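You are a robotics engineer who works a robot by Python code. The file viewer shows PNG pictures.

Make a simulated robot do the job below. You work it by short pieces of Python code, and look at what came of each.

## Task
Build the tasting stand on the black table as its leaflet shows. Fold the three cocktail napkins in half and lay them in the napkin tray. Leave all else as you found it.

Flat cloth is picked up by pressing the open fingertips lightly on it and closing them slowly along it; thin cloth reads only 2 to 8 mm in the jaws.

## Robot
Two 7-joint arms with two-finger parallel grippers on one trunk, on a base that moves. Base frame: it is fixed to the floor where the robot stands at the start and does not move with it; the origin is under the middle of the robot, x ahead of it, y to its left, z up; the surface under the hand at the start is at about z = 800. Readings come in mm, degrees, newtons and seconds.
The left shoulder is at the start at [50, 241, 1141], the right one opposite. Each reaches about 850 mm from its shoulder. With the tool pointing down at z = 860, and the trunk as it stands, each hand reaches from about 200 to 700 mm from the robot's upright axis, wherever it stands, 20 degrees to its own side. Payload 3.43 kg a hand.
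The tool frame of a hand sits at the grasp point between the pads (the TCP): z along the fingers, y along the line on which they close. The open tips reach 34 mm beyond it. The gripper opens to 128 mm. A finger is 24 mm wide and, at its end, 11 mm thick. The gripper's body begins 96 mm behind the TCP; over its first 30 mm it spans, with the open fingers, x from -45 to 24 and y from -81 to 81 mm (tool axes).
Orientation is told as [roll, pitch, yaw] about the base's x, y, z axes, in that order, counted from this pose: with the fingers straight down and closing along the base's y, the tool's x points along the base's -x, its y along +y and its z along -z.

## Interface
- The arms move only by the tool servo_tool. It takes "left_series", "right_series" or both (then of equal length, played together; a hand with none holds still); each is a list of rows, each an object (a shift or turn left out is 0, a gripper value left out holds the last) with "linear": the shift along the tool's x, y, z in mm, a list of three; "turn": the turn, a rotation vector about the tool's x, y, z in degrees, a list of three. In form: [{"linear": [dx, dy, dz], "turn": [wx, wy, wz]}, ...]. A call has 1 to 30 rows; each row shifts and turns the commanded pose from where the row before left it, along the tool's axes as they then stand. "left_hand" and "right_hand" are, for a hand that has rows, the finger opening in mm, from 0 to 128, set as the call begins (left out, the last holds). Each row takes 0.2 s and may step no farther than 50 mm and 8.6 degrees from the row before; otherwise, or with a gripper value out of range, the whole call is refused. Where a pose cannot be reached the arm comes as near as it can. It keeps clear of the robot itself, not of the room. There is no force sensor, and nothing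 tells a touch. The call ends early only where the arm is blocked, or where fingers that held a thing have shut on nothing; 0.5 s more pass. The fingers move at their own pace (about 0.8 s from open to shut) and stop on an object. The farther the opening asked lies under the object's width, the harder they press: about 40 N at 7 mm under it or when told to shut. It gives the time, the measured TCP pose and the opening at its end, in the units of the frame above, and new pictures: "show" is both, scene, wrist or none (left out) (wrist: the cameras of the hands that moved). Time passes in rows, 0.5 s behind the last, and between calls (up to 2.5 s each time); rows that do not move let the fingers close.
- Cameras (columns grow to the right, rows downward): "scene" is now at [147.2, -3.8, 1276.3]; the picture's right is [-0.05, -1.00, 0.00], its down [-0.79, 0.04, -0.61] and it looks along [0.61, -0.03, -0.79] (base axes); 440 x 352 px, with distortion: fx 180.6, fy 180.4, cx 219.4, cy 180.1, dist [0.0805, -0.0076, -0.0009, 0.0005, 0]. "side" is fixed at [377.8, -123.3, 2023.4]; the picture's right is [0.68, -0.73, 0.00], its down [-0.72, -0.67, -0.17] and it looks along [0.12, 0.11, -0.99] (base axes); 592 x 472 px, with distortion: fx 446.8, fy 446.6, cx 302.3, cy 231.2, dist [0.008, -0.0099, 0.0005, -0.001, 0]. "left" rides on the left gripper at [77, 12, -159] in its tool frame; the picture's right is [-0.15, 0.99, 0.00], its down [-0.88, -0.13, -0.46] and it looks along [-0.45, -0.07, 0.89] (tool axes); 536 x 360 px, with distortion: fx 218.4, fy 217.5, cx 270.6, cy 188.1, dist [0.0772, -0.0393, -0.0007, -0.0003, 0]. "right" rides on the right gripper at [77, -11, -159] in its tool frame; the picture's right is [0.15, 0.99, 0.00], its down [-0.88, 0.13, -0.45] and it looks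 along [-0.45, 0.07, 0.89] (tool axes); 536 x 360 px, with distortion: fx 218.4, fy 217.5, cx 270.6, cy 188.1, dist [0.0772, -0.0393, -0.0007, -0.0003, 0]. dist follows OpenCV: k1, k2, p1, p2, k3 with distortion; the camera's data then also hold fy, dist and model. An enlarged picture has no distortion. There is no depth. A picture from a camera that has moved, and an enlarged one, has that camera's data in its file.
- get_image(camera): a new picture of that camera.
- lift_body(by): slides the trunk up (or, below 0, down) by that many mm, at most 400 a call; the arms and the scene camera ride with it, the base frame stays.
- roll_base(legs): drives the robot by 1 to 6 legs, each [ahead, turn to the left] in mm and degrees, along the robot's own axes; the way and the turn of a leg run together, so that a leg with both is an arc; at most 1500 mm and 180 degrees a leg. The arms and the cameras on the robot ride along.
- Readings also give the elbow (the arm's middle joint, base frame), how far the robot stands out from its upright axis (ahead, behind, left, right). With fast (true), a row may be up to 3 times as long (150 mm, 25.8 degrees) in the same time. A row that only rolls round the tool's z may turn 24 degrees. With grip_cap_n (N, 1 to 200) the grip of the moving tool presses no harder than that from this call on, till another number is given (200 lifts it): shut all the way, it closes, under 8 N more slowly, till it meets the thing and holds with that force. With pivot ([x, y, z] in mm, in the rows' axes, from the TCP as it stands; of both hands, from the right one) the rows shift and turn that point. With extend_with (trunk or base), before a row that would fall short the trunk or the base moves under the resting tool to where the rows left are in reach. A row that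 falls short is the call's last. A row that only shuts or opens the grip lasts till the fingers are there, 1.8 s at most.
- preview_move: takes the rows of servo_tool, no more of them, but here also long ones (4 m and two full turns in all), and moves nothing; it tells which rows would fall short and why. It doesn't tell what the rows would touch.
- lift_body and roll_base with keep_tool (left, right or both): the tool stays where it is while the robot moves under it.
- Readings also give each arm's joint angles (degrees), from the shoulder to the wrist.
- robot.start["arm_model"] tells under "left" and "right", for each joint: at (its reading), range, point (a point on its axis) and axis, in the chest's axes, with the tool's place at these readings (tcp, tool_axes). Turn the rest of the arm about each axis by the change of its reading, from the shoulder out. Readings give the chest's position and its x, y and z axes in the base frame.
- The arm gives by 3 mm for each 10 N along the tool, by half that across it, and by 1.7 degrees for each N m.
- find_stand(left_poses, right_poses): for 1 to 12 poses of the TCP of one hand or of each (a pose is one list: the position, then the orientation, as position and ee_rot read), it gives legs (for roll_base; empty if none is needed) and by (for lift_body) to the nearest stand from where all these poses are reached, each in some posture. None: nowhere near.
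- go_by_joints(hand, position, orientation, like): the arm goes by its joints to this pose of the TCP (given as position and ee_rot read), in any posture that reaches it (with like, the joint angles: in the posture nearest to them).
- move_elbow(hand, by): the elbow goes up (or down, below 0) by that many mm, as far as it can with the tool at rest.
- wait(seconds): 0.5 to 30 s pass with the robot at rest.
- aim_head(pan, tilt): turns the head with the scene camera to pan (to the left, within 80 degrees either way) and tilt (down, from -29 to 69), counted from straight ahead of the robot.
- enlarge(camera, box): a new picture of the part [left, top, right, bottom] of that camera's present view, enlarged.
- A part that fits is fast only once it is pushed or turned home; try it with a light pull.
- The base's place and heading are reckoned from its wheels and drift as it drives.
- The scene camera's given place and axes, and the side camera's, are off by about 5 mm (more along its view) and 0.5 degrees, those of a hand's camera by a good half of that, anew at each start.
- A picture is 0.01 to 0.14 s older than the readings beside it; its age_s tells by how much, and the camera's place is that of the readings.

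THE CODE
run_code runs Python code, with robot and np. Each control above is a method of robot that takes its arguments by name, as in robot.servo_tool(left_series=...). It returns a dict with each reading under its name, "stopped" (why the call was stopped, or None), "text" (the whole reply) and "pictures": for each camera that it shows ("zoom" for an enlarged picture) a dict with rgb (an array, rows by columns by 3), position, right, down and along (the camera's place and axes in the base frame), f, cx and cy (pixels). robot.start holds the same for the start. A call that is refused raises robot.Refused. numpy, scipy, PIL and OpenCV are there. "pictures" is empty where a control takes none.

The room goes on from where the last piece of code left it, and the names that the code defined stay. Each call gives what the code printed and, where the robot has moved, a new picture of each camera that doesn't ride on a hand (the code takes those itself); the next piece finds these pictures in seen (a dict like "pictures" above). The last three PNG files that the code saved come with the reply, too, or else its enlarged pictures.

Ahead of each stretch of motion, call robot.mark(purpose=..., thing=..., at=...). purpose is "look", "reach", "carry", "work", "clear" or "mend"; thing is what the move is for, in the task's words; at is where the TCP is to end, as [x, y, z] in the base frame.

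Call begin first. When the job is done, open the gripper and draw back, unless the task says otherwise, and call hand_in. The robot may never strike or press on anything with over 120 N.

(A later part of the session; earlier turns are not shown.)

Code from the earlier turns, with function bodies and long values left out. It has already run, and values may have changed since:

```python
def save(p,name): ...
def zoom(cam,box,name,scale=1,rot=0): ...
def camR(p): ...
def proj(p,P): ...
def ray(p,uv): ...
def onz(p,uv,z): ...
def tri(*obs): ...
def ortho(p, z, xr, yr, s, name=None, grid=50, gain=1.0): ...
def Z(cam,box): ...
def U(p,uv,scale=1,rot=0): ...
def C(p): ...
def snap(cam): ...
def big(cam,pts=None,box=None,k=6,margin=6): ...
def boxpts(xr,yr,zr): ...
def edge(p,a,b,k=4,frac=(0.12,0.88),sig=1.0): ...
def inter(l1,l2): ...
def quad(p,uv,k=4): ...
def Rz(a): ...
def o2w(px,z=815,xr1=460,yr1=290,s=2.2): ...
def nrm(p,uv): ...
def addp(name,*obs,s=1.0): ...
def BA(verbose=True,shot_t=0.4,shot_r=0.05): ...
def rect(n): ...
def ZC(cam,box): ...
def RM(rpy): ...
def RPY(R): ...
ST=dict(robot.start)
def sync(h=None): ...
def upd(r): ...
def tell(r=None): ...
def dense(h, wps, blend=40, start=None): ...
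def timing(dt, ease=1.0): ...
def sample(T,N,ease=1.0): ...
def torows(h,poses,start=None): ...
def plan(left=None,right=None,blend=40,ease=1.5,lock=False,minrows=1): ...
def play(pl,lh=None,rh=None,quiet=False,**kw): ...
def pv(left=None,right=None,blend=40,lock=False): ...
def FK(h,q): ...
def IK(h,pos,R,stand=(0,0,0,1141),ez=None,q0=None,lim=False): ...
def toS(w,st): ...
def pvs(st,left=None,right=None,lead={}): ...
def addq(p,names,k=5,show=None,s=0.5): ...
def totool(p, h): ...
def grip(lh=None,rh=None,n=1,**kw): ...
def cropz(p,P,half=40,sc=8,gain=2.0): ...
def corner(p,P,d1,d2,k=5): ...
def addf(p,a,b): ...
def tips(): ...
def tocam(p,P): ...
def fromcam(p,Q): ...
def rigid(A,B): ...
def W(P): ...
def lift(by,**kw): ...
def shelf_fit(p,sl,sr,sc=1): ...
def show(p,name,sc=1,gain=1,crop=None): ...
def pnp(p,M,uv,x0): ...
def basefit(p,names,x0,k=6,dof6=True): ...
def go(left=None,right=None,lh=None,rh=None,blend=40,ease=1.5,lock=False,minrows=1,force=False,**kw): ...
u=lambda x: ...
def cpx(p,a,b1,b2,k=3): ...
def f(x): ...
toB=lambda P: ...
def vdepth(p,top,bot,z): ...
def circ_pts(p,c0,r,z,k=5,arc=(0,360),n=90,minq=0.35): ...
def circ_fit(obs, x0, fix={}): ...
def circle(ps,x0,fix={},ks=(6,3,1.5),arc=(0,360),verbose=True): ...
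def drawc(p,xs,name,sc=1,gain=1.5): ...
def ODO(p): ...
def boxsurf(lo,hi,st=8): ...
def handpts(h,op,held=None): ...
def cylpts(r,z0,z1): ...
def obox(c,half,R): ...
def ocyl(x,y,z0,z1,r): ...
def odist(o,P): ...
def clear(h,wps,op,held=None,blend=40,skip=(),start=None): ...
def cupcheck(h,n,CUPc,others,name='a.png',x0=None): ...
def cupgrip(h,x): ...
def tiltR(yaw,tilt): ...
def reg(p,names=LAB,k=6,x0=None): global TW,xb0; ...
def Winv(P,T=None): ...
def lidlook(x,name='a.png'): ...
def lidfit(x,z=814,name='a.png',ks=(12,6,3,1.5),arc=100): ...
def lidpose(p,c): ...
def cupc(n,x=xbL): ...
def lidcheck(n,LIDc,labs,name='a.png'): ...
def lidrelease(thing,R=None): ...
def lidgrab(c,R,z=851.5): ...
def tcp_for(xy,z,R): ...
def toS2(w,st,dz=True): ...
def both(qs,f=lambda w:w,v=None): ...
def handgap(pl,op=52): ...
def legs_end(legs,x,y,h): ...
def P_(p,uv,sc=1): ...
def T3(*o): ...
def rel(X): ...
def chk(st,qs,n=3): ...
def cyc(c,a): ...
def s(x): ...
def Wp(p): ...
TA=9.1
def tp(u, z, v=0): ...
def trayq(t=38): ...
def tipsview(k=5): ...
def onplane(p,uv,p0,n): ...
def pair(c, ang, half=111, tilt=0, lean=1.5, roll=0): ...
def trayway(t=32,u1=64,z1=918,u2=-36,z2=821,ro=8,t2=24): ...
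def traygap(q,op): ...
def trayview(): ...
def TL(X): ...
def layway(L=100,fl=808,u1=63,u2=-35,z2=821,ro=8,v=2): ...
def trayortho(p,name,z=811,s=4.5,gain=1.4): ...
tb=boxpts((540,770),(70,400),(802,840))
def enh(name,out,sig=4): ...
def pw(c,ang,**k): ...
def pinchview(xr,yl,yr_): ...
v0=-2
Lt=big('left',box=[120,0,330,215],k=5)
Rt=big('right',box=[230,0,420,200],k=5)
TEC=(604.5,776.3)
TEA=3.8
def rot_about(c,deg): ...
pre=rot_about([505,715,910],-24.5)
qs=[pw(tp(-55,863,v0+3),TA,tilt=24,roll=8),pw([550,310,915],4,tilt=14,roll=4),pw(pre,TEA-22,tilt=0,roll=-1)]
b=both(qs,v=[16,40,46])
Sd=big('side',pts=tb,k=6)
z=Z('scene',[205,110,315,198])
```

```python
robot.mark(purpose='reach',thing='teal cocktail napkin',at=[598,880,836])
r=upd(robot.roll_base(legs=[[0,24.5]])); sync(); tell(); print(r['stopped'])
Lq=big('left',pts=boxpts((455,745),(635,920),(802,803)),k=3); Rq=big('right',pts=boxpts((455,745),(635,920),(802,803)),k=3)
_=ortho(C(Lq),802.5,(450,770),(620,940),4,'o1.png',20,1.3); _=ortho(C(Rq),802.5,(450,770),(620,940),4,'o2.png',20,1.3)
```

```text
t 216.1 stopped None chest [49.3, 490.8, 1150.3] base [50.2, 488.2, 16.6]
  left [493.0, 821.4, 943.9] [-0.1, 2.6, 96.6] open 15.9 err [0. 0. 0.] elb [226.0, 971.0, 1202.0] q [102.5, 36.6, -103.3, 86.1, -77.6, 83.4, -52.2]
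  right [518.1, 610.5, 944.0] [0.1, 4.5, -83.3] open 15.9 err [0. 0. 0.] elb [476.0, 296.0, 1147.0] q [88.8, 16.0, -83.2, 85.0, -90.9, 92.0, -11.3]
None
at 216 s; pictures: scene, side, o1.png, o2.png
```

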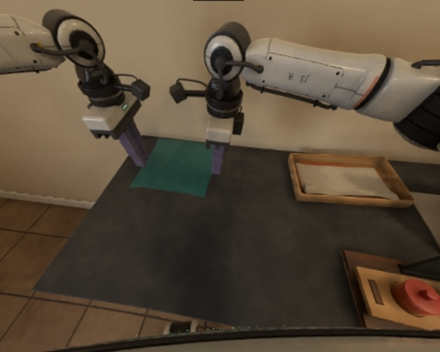

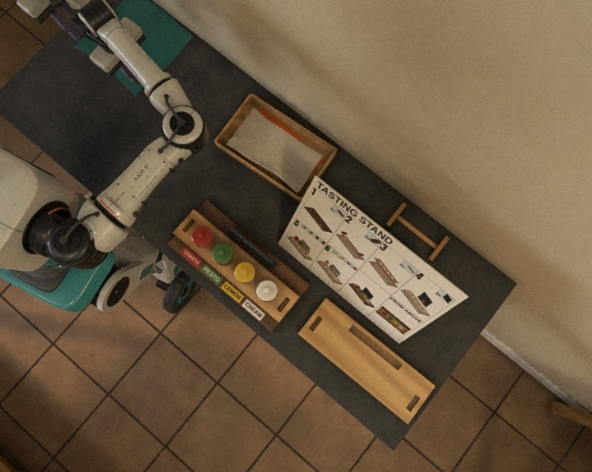

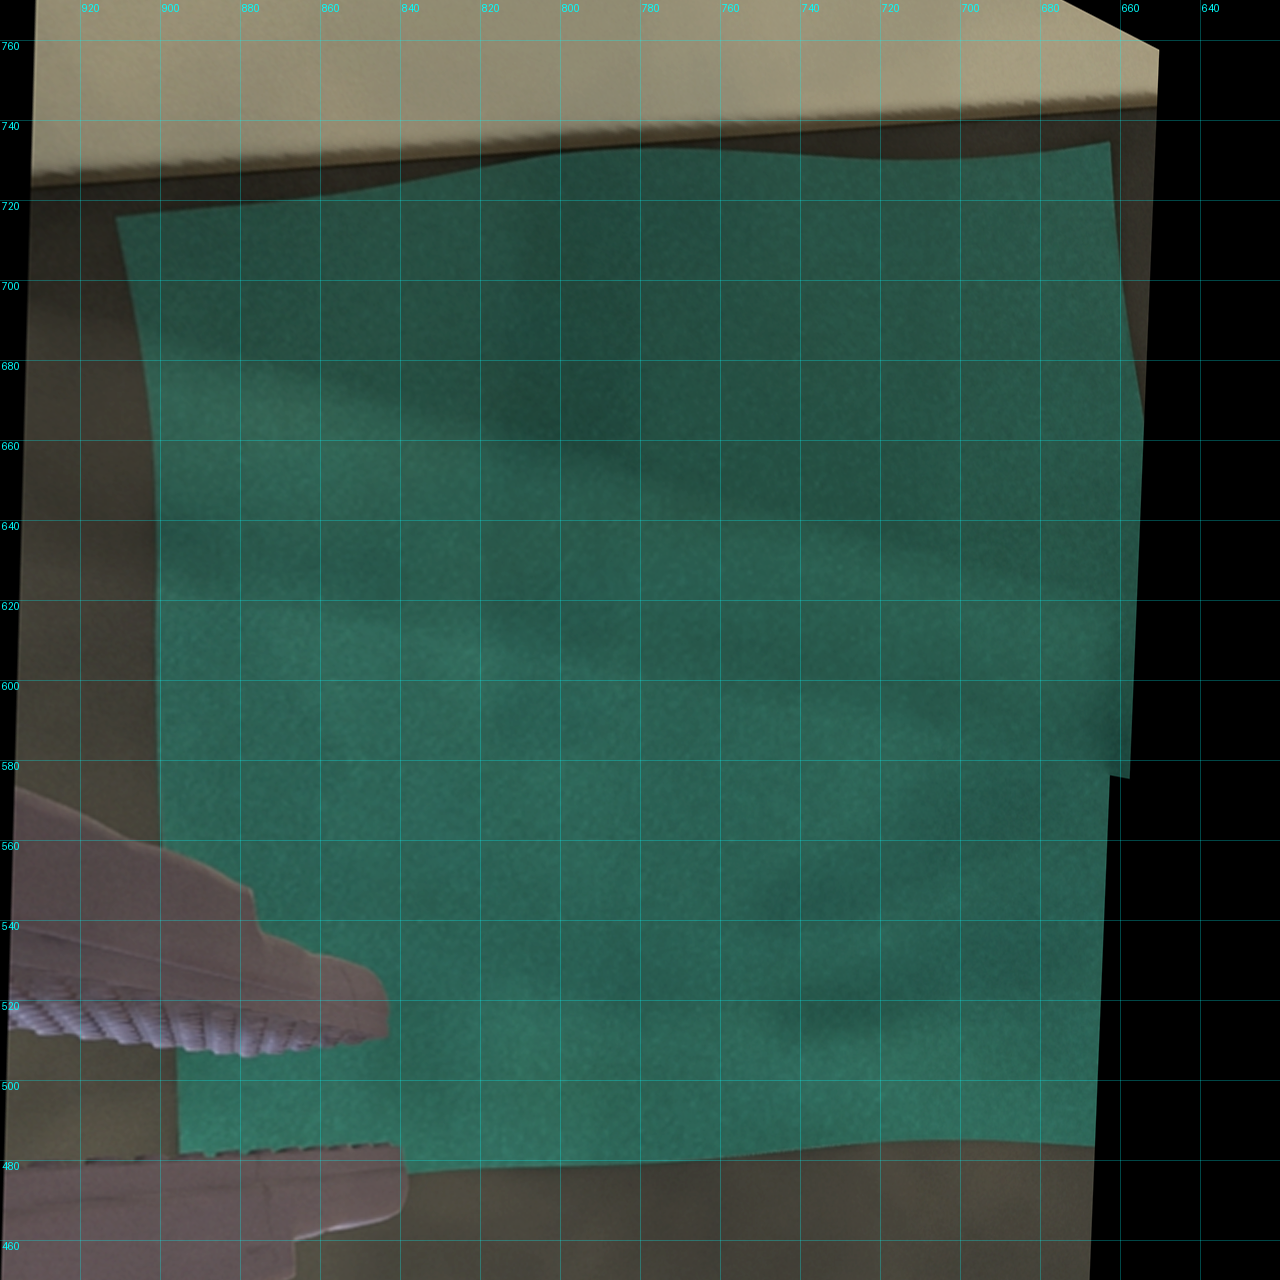

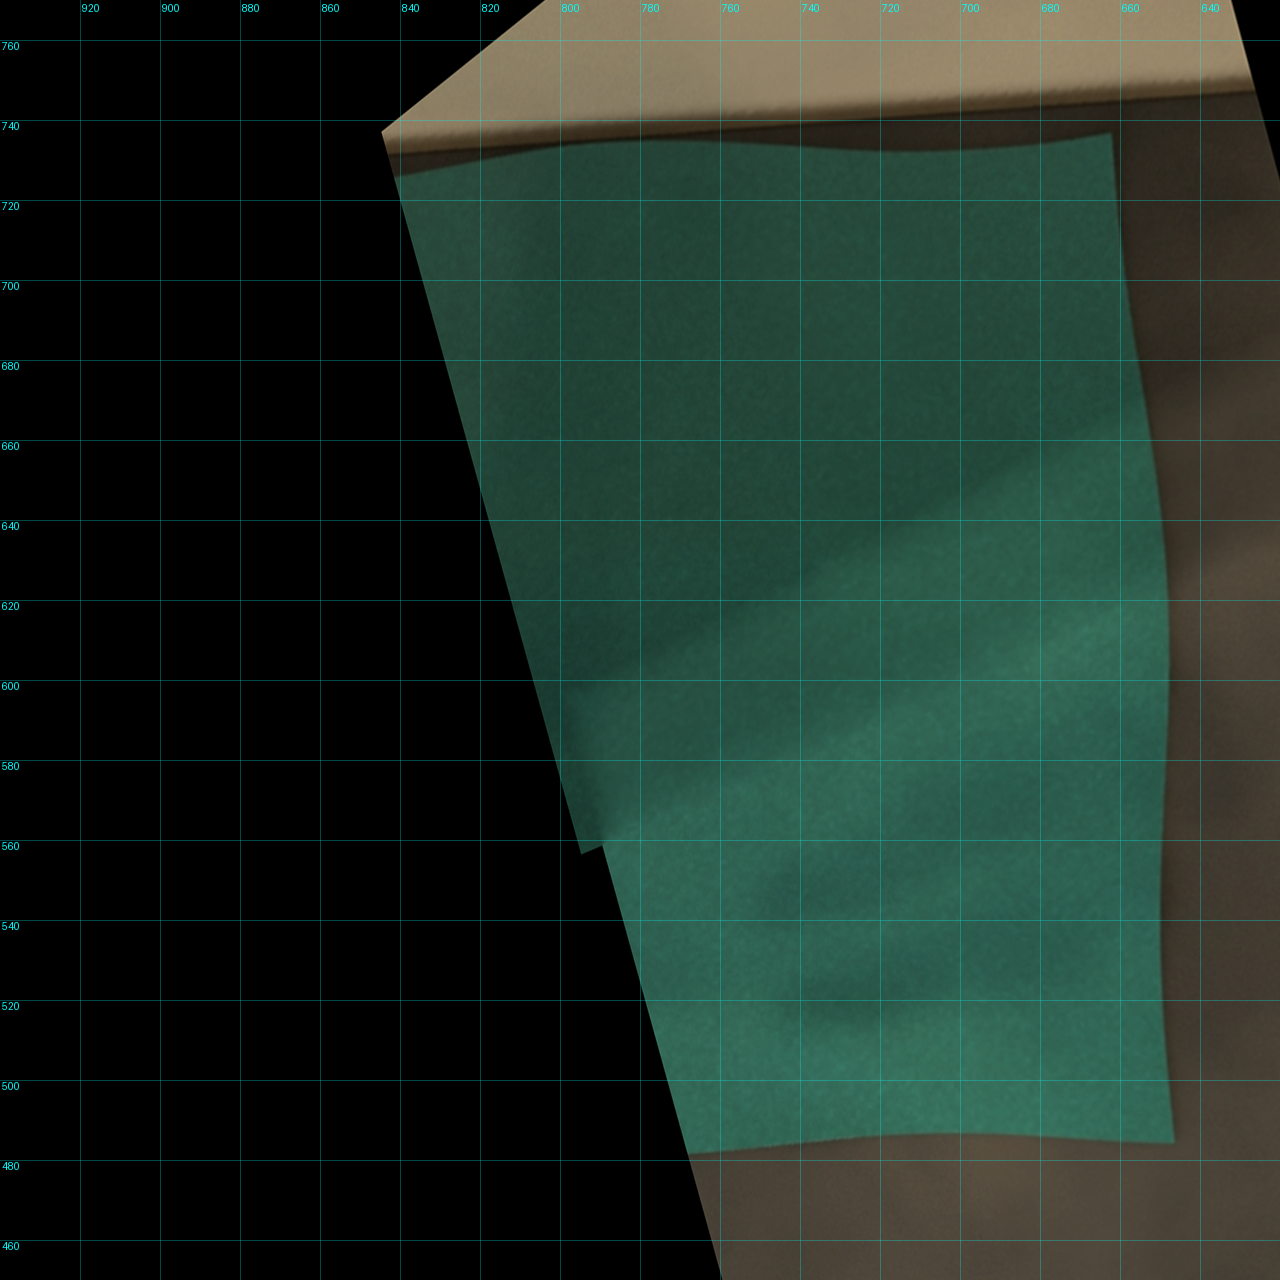

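```python
TEC=(606.2,777.4); TEA=4.2
ap=[pw([TEC[0]-4,TEC[1]-3,842],TEA,roll=-1),pw([*TEC,815],TEA,roll=-1),pw([*TEC,800.2],TEA,roll=-1)]
up=[pw([*TEC,830],TEA,roll=-1),pw([TEC[0]-2,TEC[1],925],TEA,roll=-1,tilt=5),pw([570,750,980],TEA+2,tilt=10)]
_=pv(**both(ap+up),lock=True,blend=4)
b=both(ap,v=[40,22,7])
for h in b: clear(h,b[h],46,skip=('table',))
r=go(**b,lock=True,blend=[20,4],lh=46,rh=46)
pinchview((450,770),(770,950),(620,800))
```

```text
10 rows: every row is in reach
left clearance {}
right clearance {}
t 218.1 stopped None chest [48.8, 490.4, 1150.4] base [50.2, 488.2, 16.6]
  left [598.1, 882.0, 835.7] [-0.1, 2.4, 94.3] open 45.9 err [-0.4 -0.6  1.5] elb [302.0, 882.0, 1124.0] q [85.9, 15.2, -102.5, 34.1, -78.5, 78.8, -84.2]
  right [613.9, 670.9, 836.8] [0.1, 4.3, -85.9] open 45.9 err [-0.1 -0.1  2.7] elb [440.0, 411.0, 1103.0] q [80.9, -6.3, -87.6, 35.0, -95.5, 81.1, -36.4]
at 218 s; pictures: scene, side, o1.png
```

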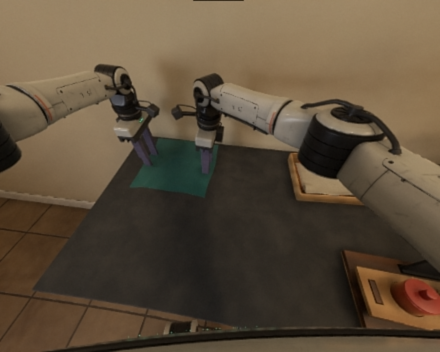

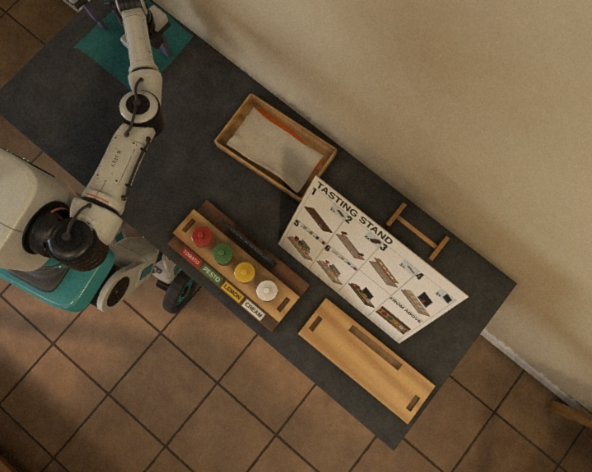

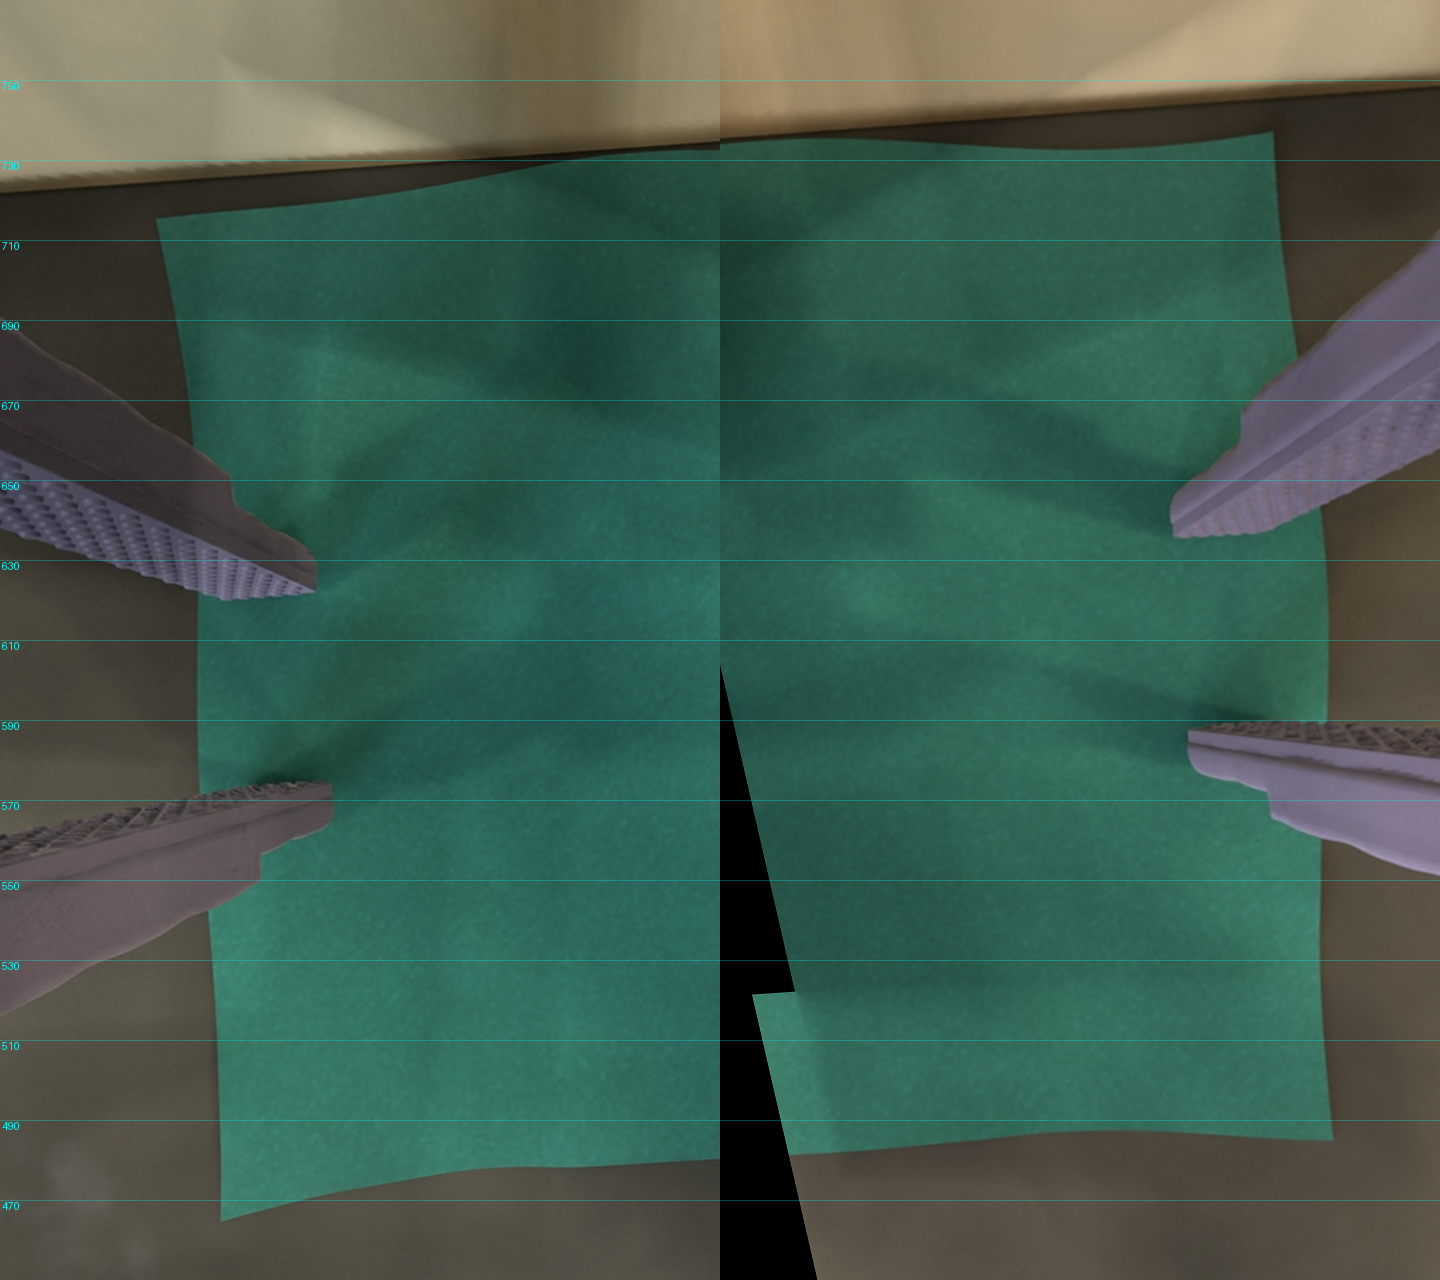

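```python
r=grip(lh=0,rh=0,grip_cap_n=7.8)
Lq,Rq=tipsview(); pinchview((450,770),(770,950),(620,800))
```

```text
t 223.2 stopped None chest [48.8, 490.3, 1150.3] base [50.2, 488.2, 16.6]
  left [598.4, 882.0, 835.9] [-0.2, 2.6, 94.4] open 2.1 err [-0.1 -0.6  1.7] elb [301.0, 883.0, 1124.0] q [85.9, 15.3, -102.3, 34.1, -78.4, 78.8, -84.3]
  right [615.3, 671.5, 837.0] [0.3, 4.6, -85.9] open 2.1 err [1.3 0.5 2.9] elb [441.0, 411.0, 1103.0] q [80.9, -6.2, -87.6, 35.0, -95.5, 80.8, -36.5]
at 223 s; pictures: scene, side, left.png, right.png, o1.png
```

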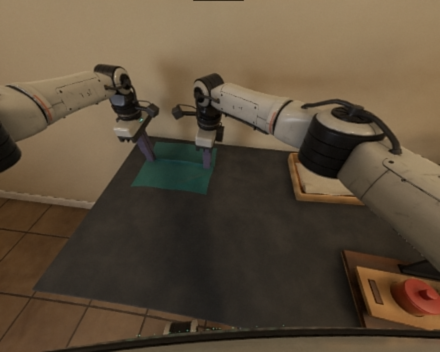

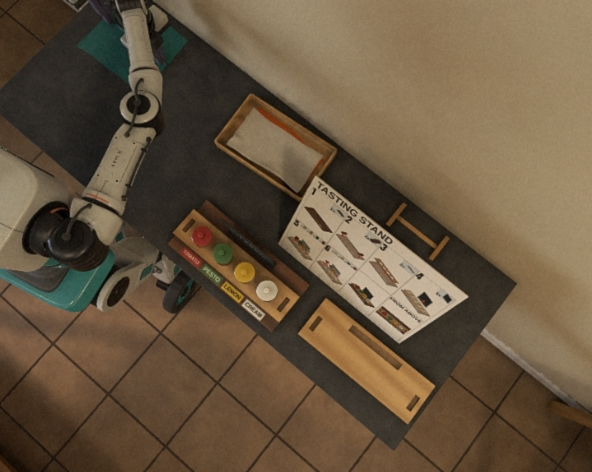

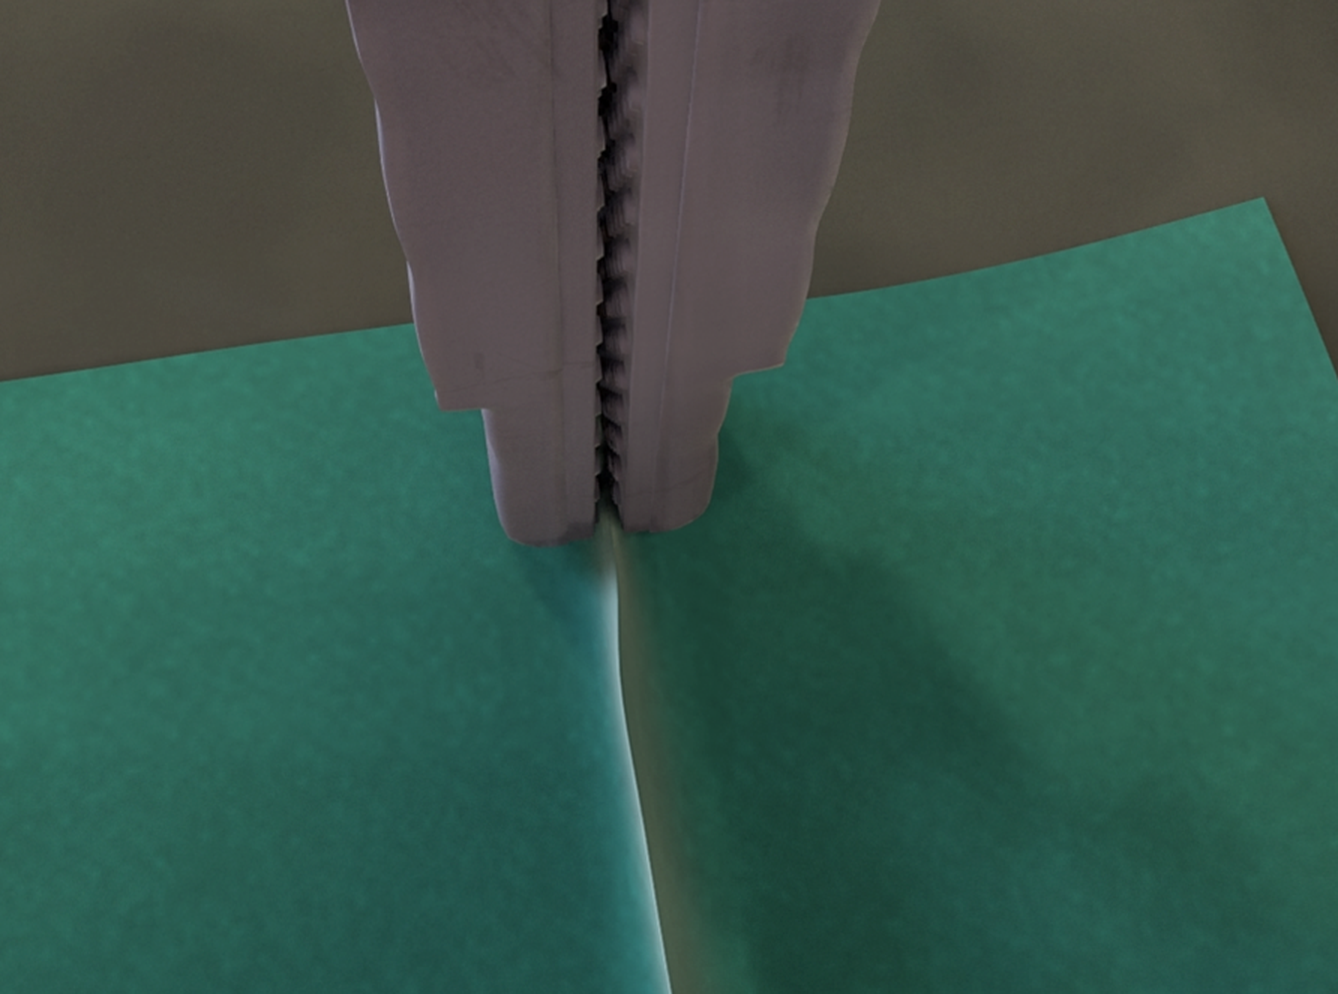

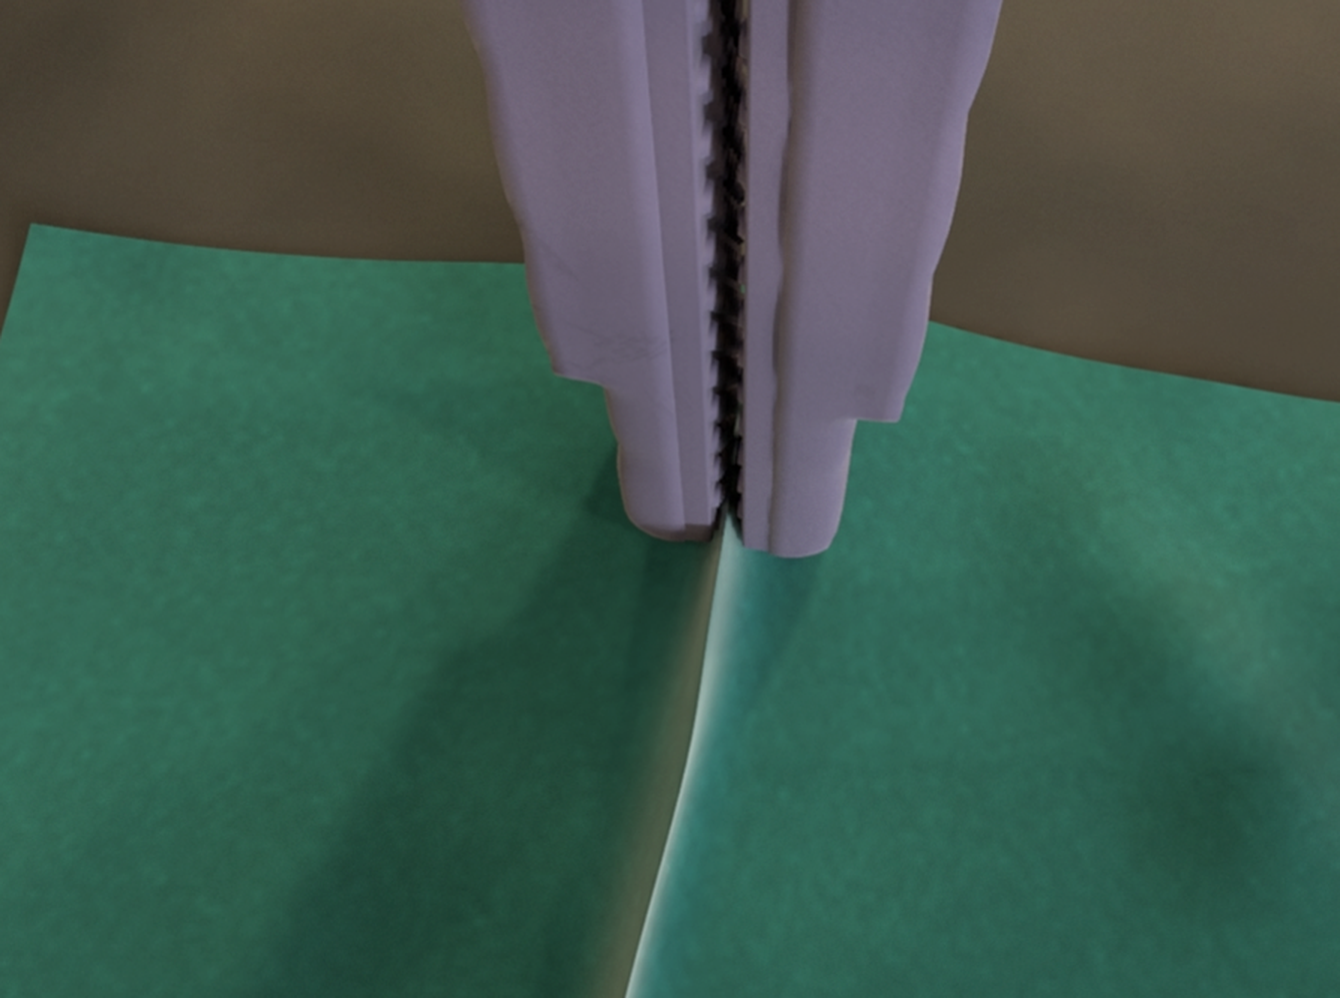

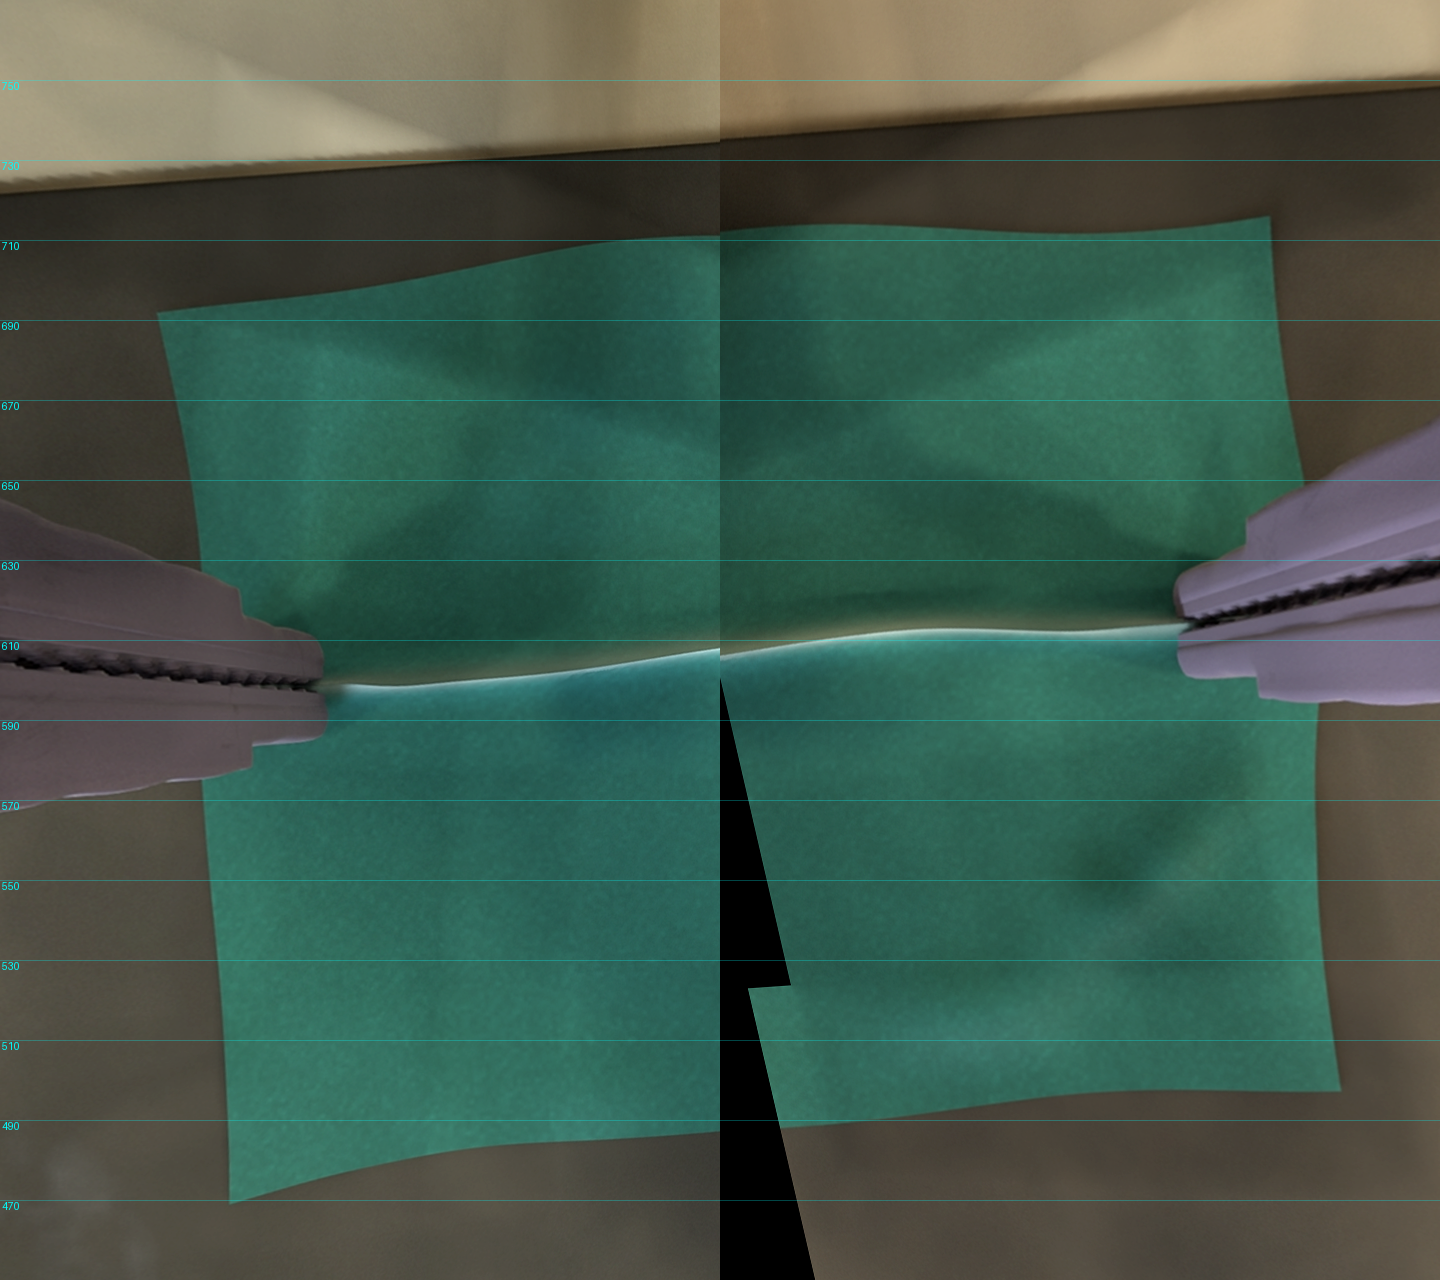

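```python
robot.mark(purpose='work',thing='teal cocktail napkin (fold in half)',at=[535,840,1015])
up=[pw([*TEC,830],TEA,roll=-1),pw([TEC[0]-4,TEC[1],930],TEA,roll=-1,tilt=6),pw([560,735,982],TEA+8,tilt=12)]
b=both(up,v=[14,26,28])
for h in b: clear(h,b[h],3,skip=('table',))
r=go(**b,lock=True,grip_cap_n=25,lh=0,rh=0)
z=Z('scene',[90,90,260,226]); z['cam']='scene'; show(z,'z.png',3,1.4)
```

```text
left clearance {}
right clearance {}
t 225.8 stopped None chest [49.5, 490.7, 1149.5] base [50.2, 488.2, 16.6]
  left [530.4, 836.7, 1015.5] [-12.2, 3.3, 101.5] open 2.1 err [-0.3 -0.5  0.3] elb [211.0, 975.0, 1230.0] q [109.2, 38.4, -101.0, 86.5, -80.9, 80.8, -47.4]
  right [576.0, 629.7, 1015.5] [11.8, 3.4, -77.2] open 2.1 err [ 0.5 -0.1  0.3] elb [471.0, 316.0, 1193.0] q [97.7, 12.2, -83.3, 76.7, -94.3, 92.4, -21.6]
at 226 s; pictures: scene, side, z.png
```

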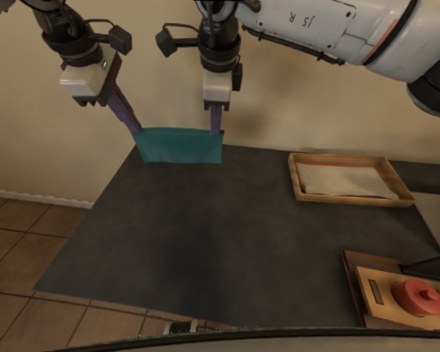

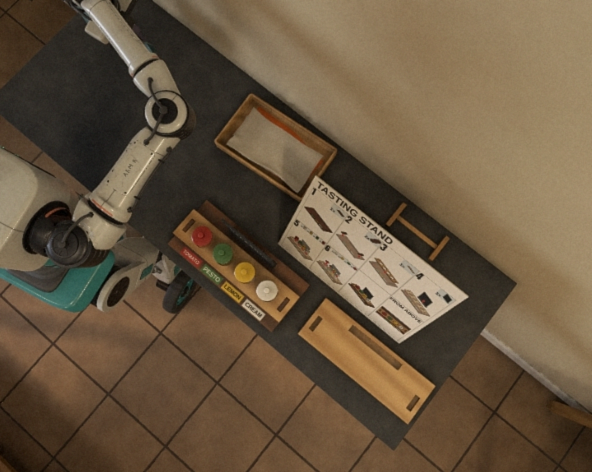

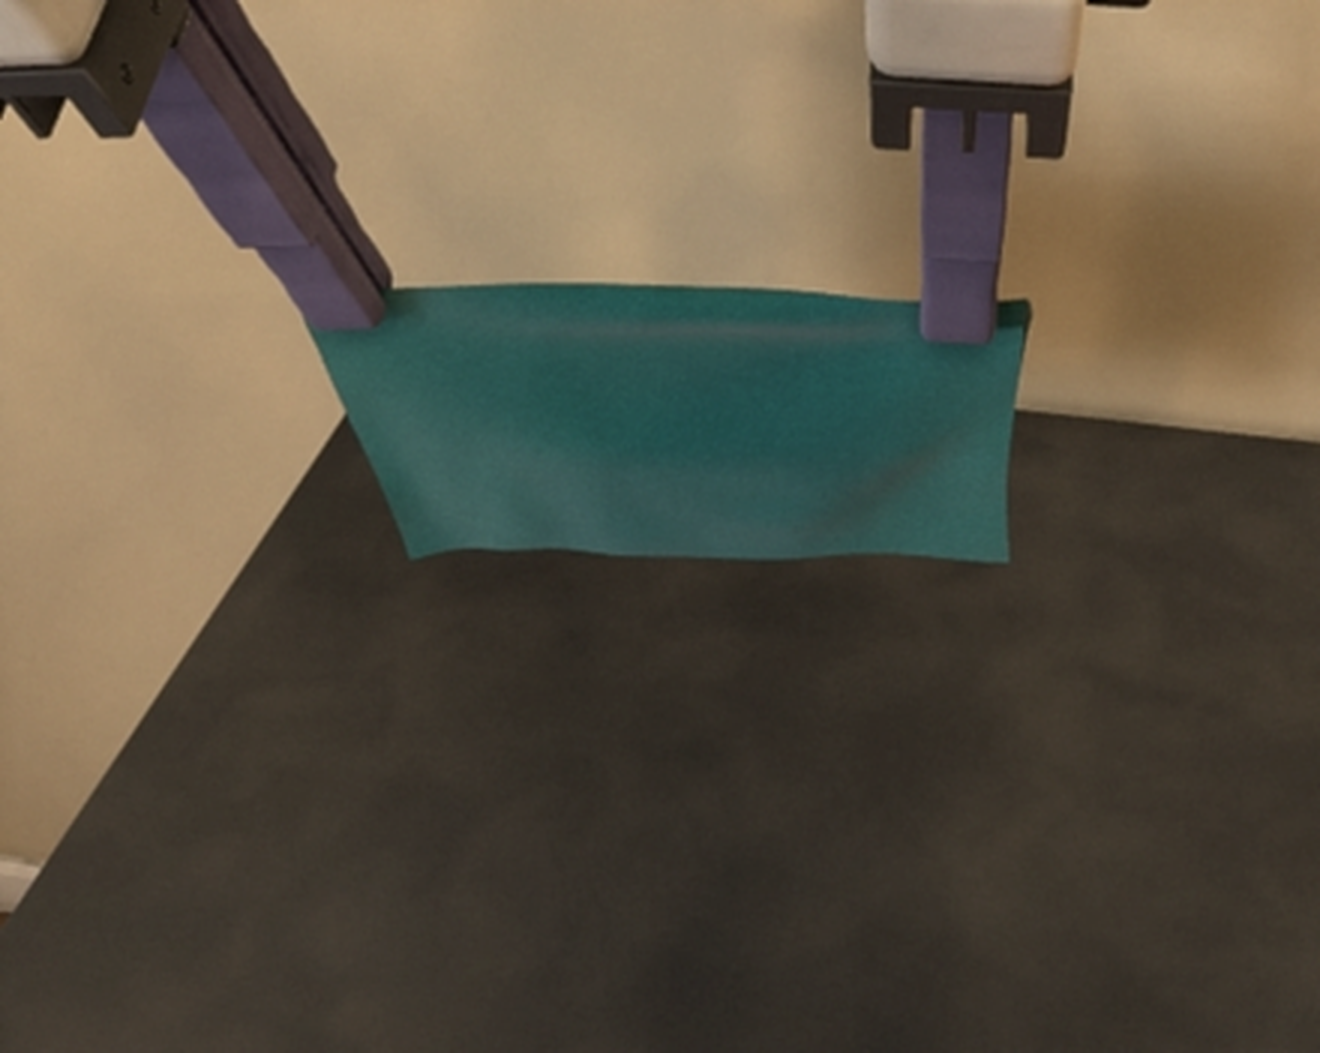

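```python
robot.mark(purpose='carry',thing='teal cocktail napkin (to the napkin tray)',at=[578,333,868])
r=upd(robot.roll_base(legs=[[0,-24.7]])); sync(); tell(); print(r['stopped'])
Bs=big('scene',pts=tb,k=6); trayortho(C(Bs),'o1.png',z=838,gain=1.3)
Rt=big('right',pts=tb,k=5); trayortho(C(Rt),'o2.png',z=838,gain=1.2)
```

```text
t 227.7 stopped None chest [49.5, 490.8, 1149.5] base [48.3, 488.8, -7.9]
  left [630.8, 606.6, 1015.0] [-12.0, 3.3, 77.0] open 2.1 err [0. 0. 0.] elb [397.0, 864.0, 1229.0] q [109.1, 38.3, -101.0, 86.3, -80.8, 80.9, -47.5]
  right [586.1, 399.6, 1015.3] [11.8, 3.3, -101.6] open 2.1 err [0. 0. 0.] elb [361.0, 158.0, 1193.0] q [97.7, 12.1, -83.3, 76.6, -94.3, 92.4, -21.6]
None
at 229 s; pictures: scene, side, o1.png, o2.png
```

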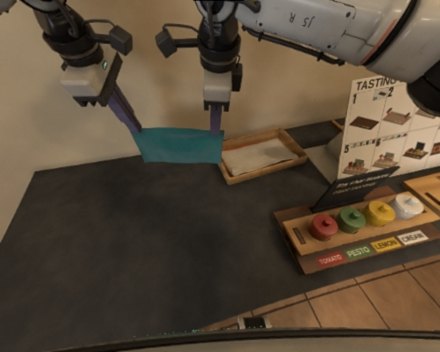

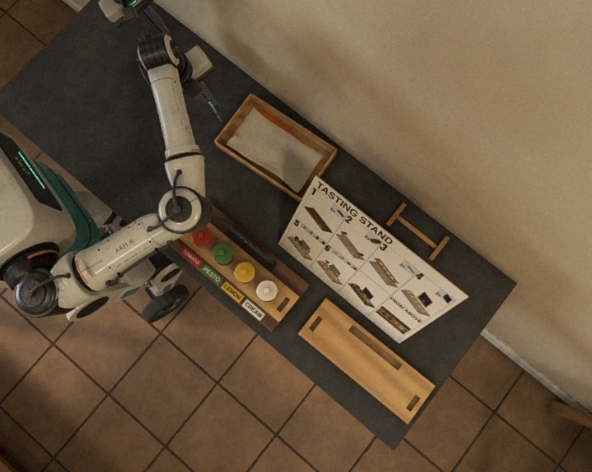

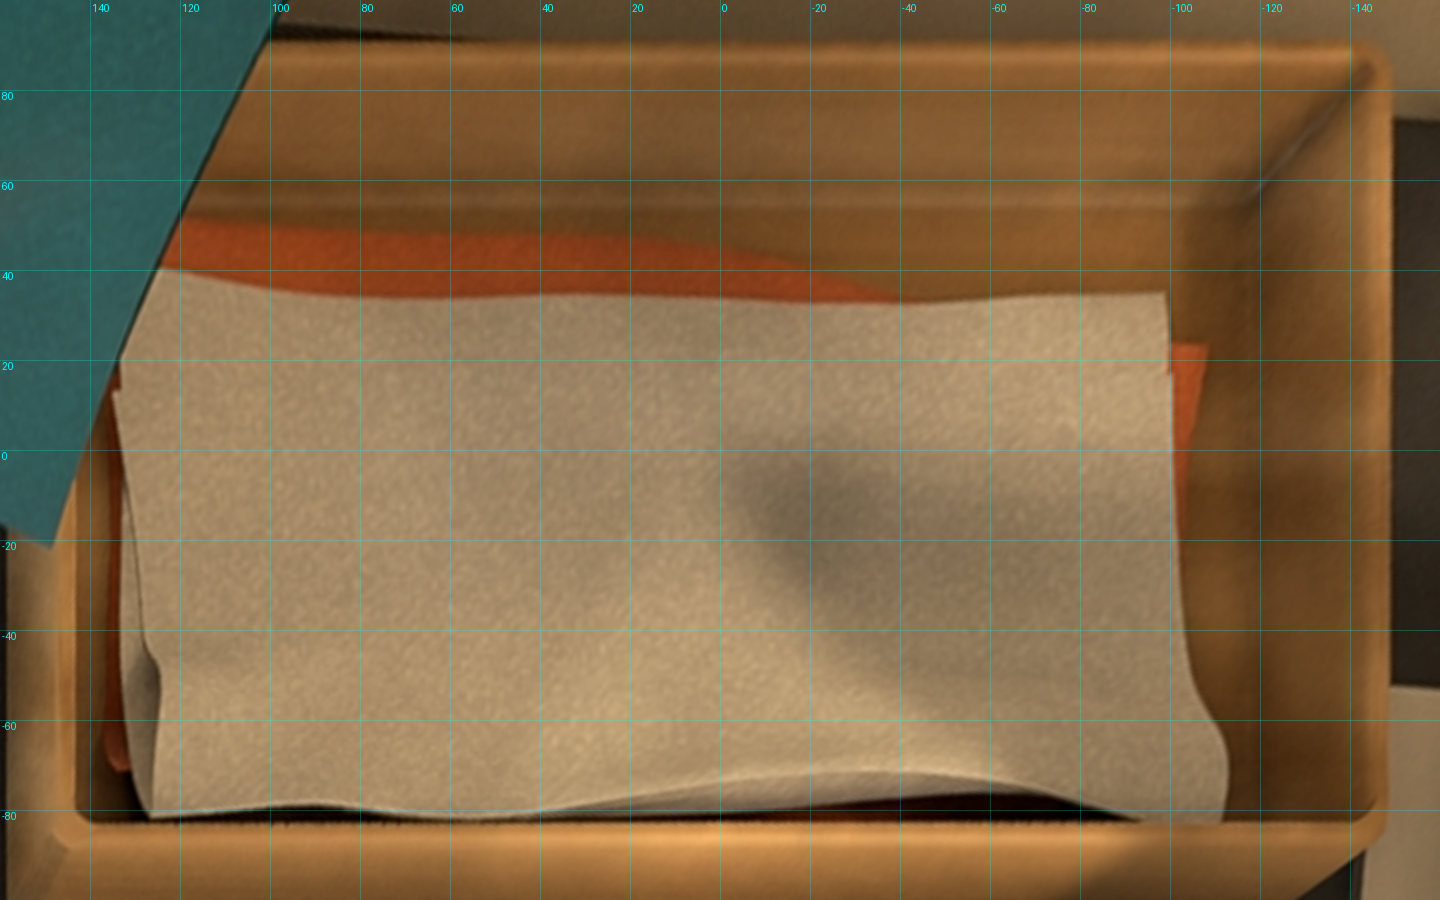

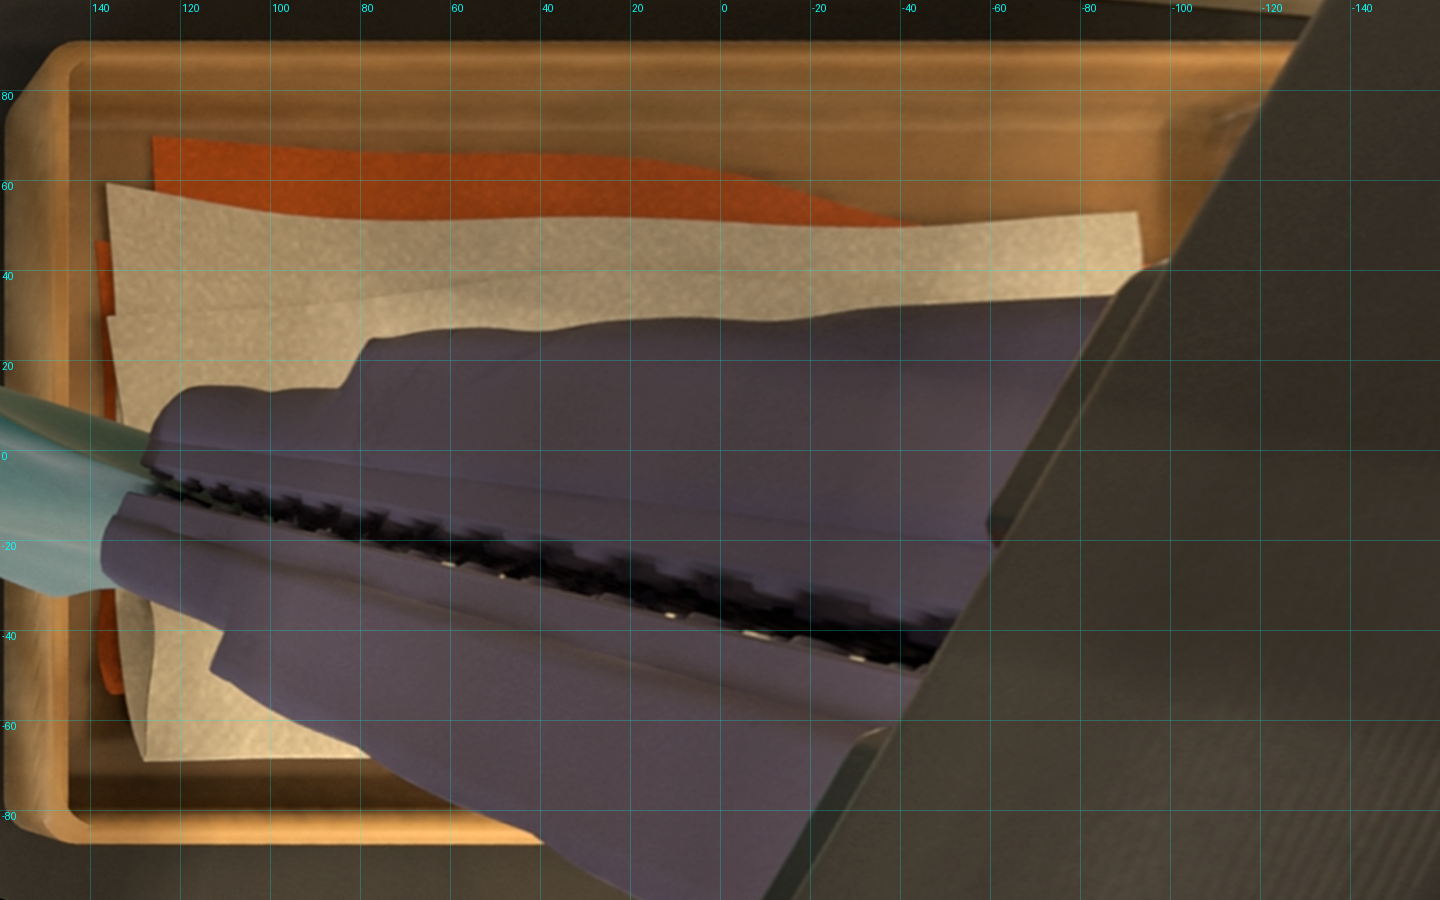

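```python
TC=tp(1.2,0,0.5)[:2]
ca=[pw([640,340,984],3,tilt=24,roll=5),pw(tp(58,980,2),TA,tilt=32,roll=8),pw(tp(68,954,0),TA,tilt=32,roll=8)]
b=both(ca,v=[40,28,13])
for h in b: clear(h,b[h],3,skip=('table',))
print(handgap(plan(**b,lock=True),3))
r=go(**b,lock=True,blend=60)
s_=Z('side',[200,85,350,205]); s_['cam']='side'; show(s_,'sd.png',2.5,1.3)
z=Z('scene',[190,95,320,199]); z['cam']='scene'; show(z,'z.png',3,1.3)
```

```text
left clearance {}
right clearance {'leaflet': (36.9, 3.0), 'wall': (37.1, 3.0)}
28.8
t 231.6 stopped None chest [49.5, 490.7, 1150.2] base [48.3, 488.8, -7.9]
  left [684.1, 352.0, 982.3] [-32.4, 9.7, 92.7] open 2.1 err [ 0.5 -0.3  0. ] elb [428.0, 650.0, 1210.0] q [102.2, -2.1, -105.0, 61.0, -102.2, 65.8, -7.6]
  right [716.5, 142.4, 983.0] [32.2, -3.8, -83.3] open 2.1 err [-0.3 -0.4  0.3] elb [306.0, 48.0, 1153.0] q [90.1, 35.0, -83.7, 65.1, -105.0, 65.7, -73.8]
at 232 s; pictures: scene, side, sd.png, z.png
```

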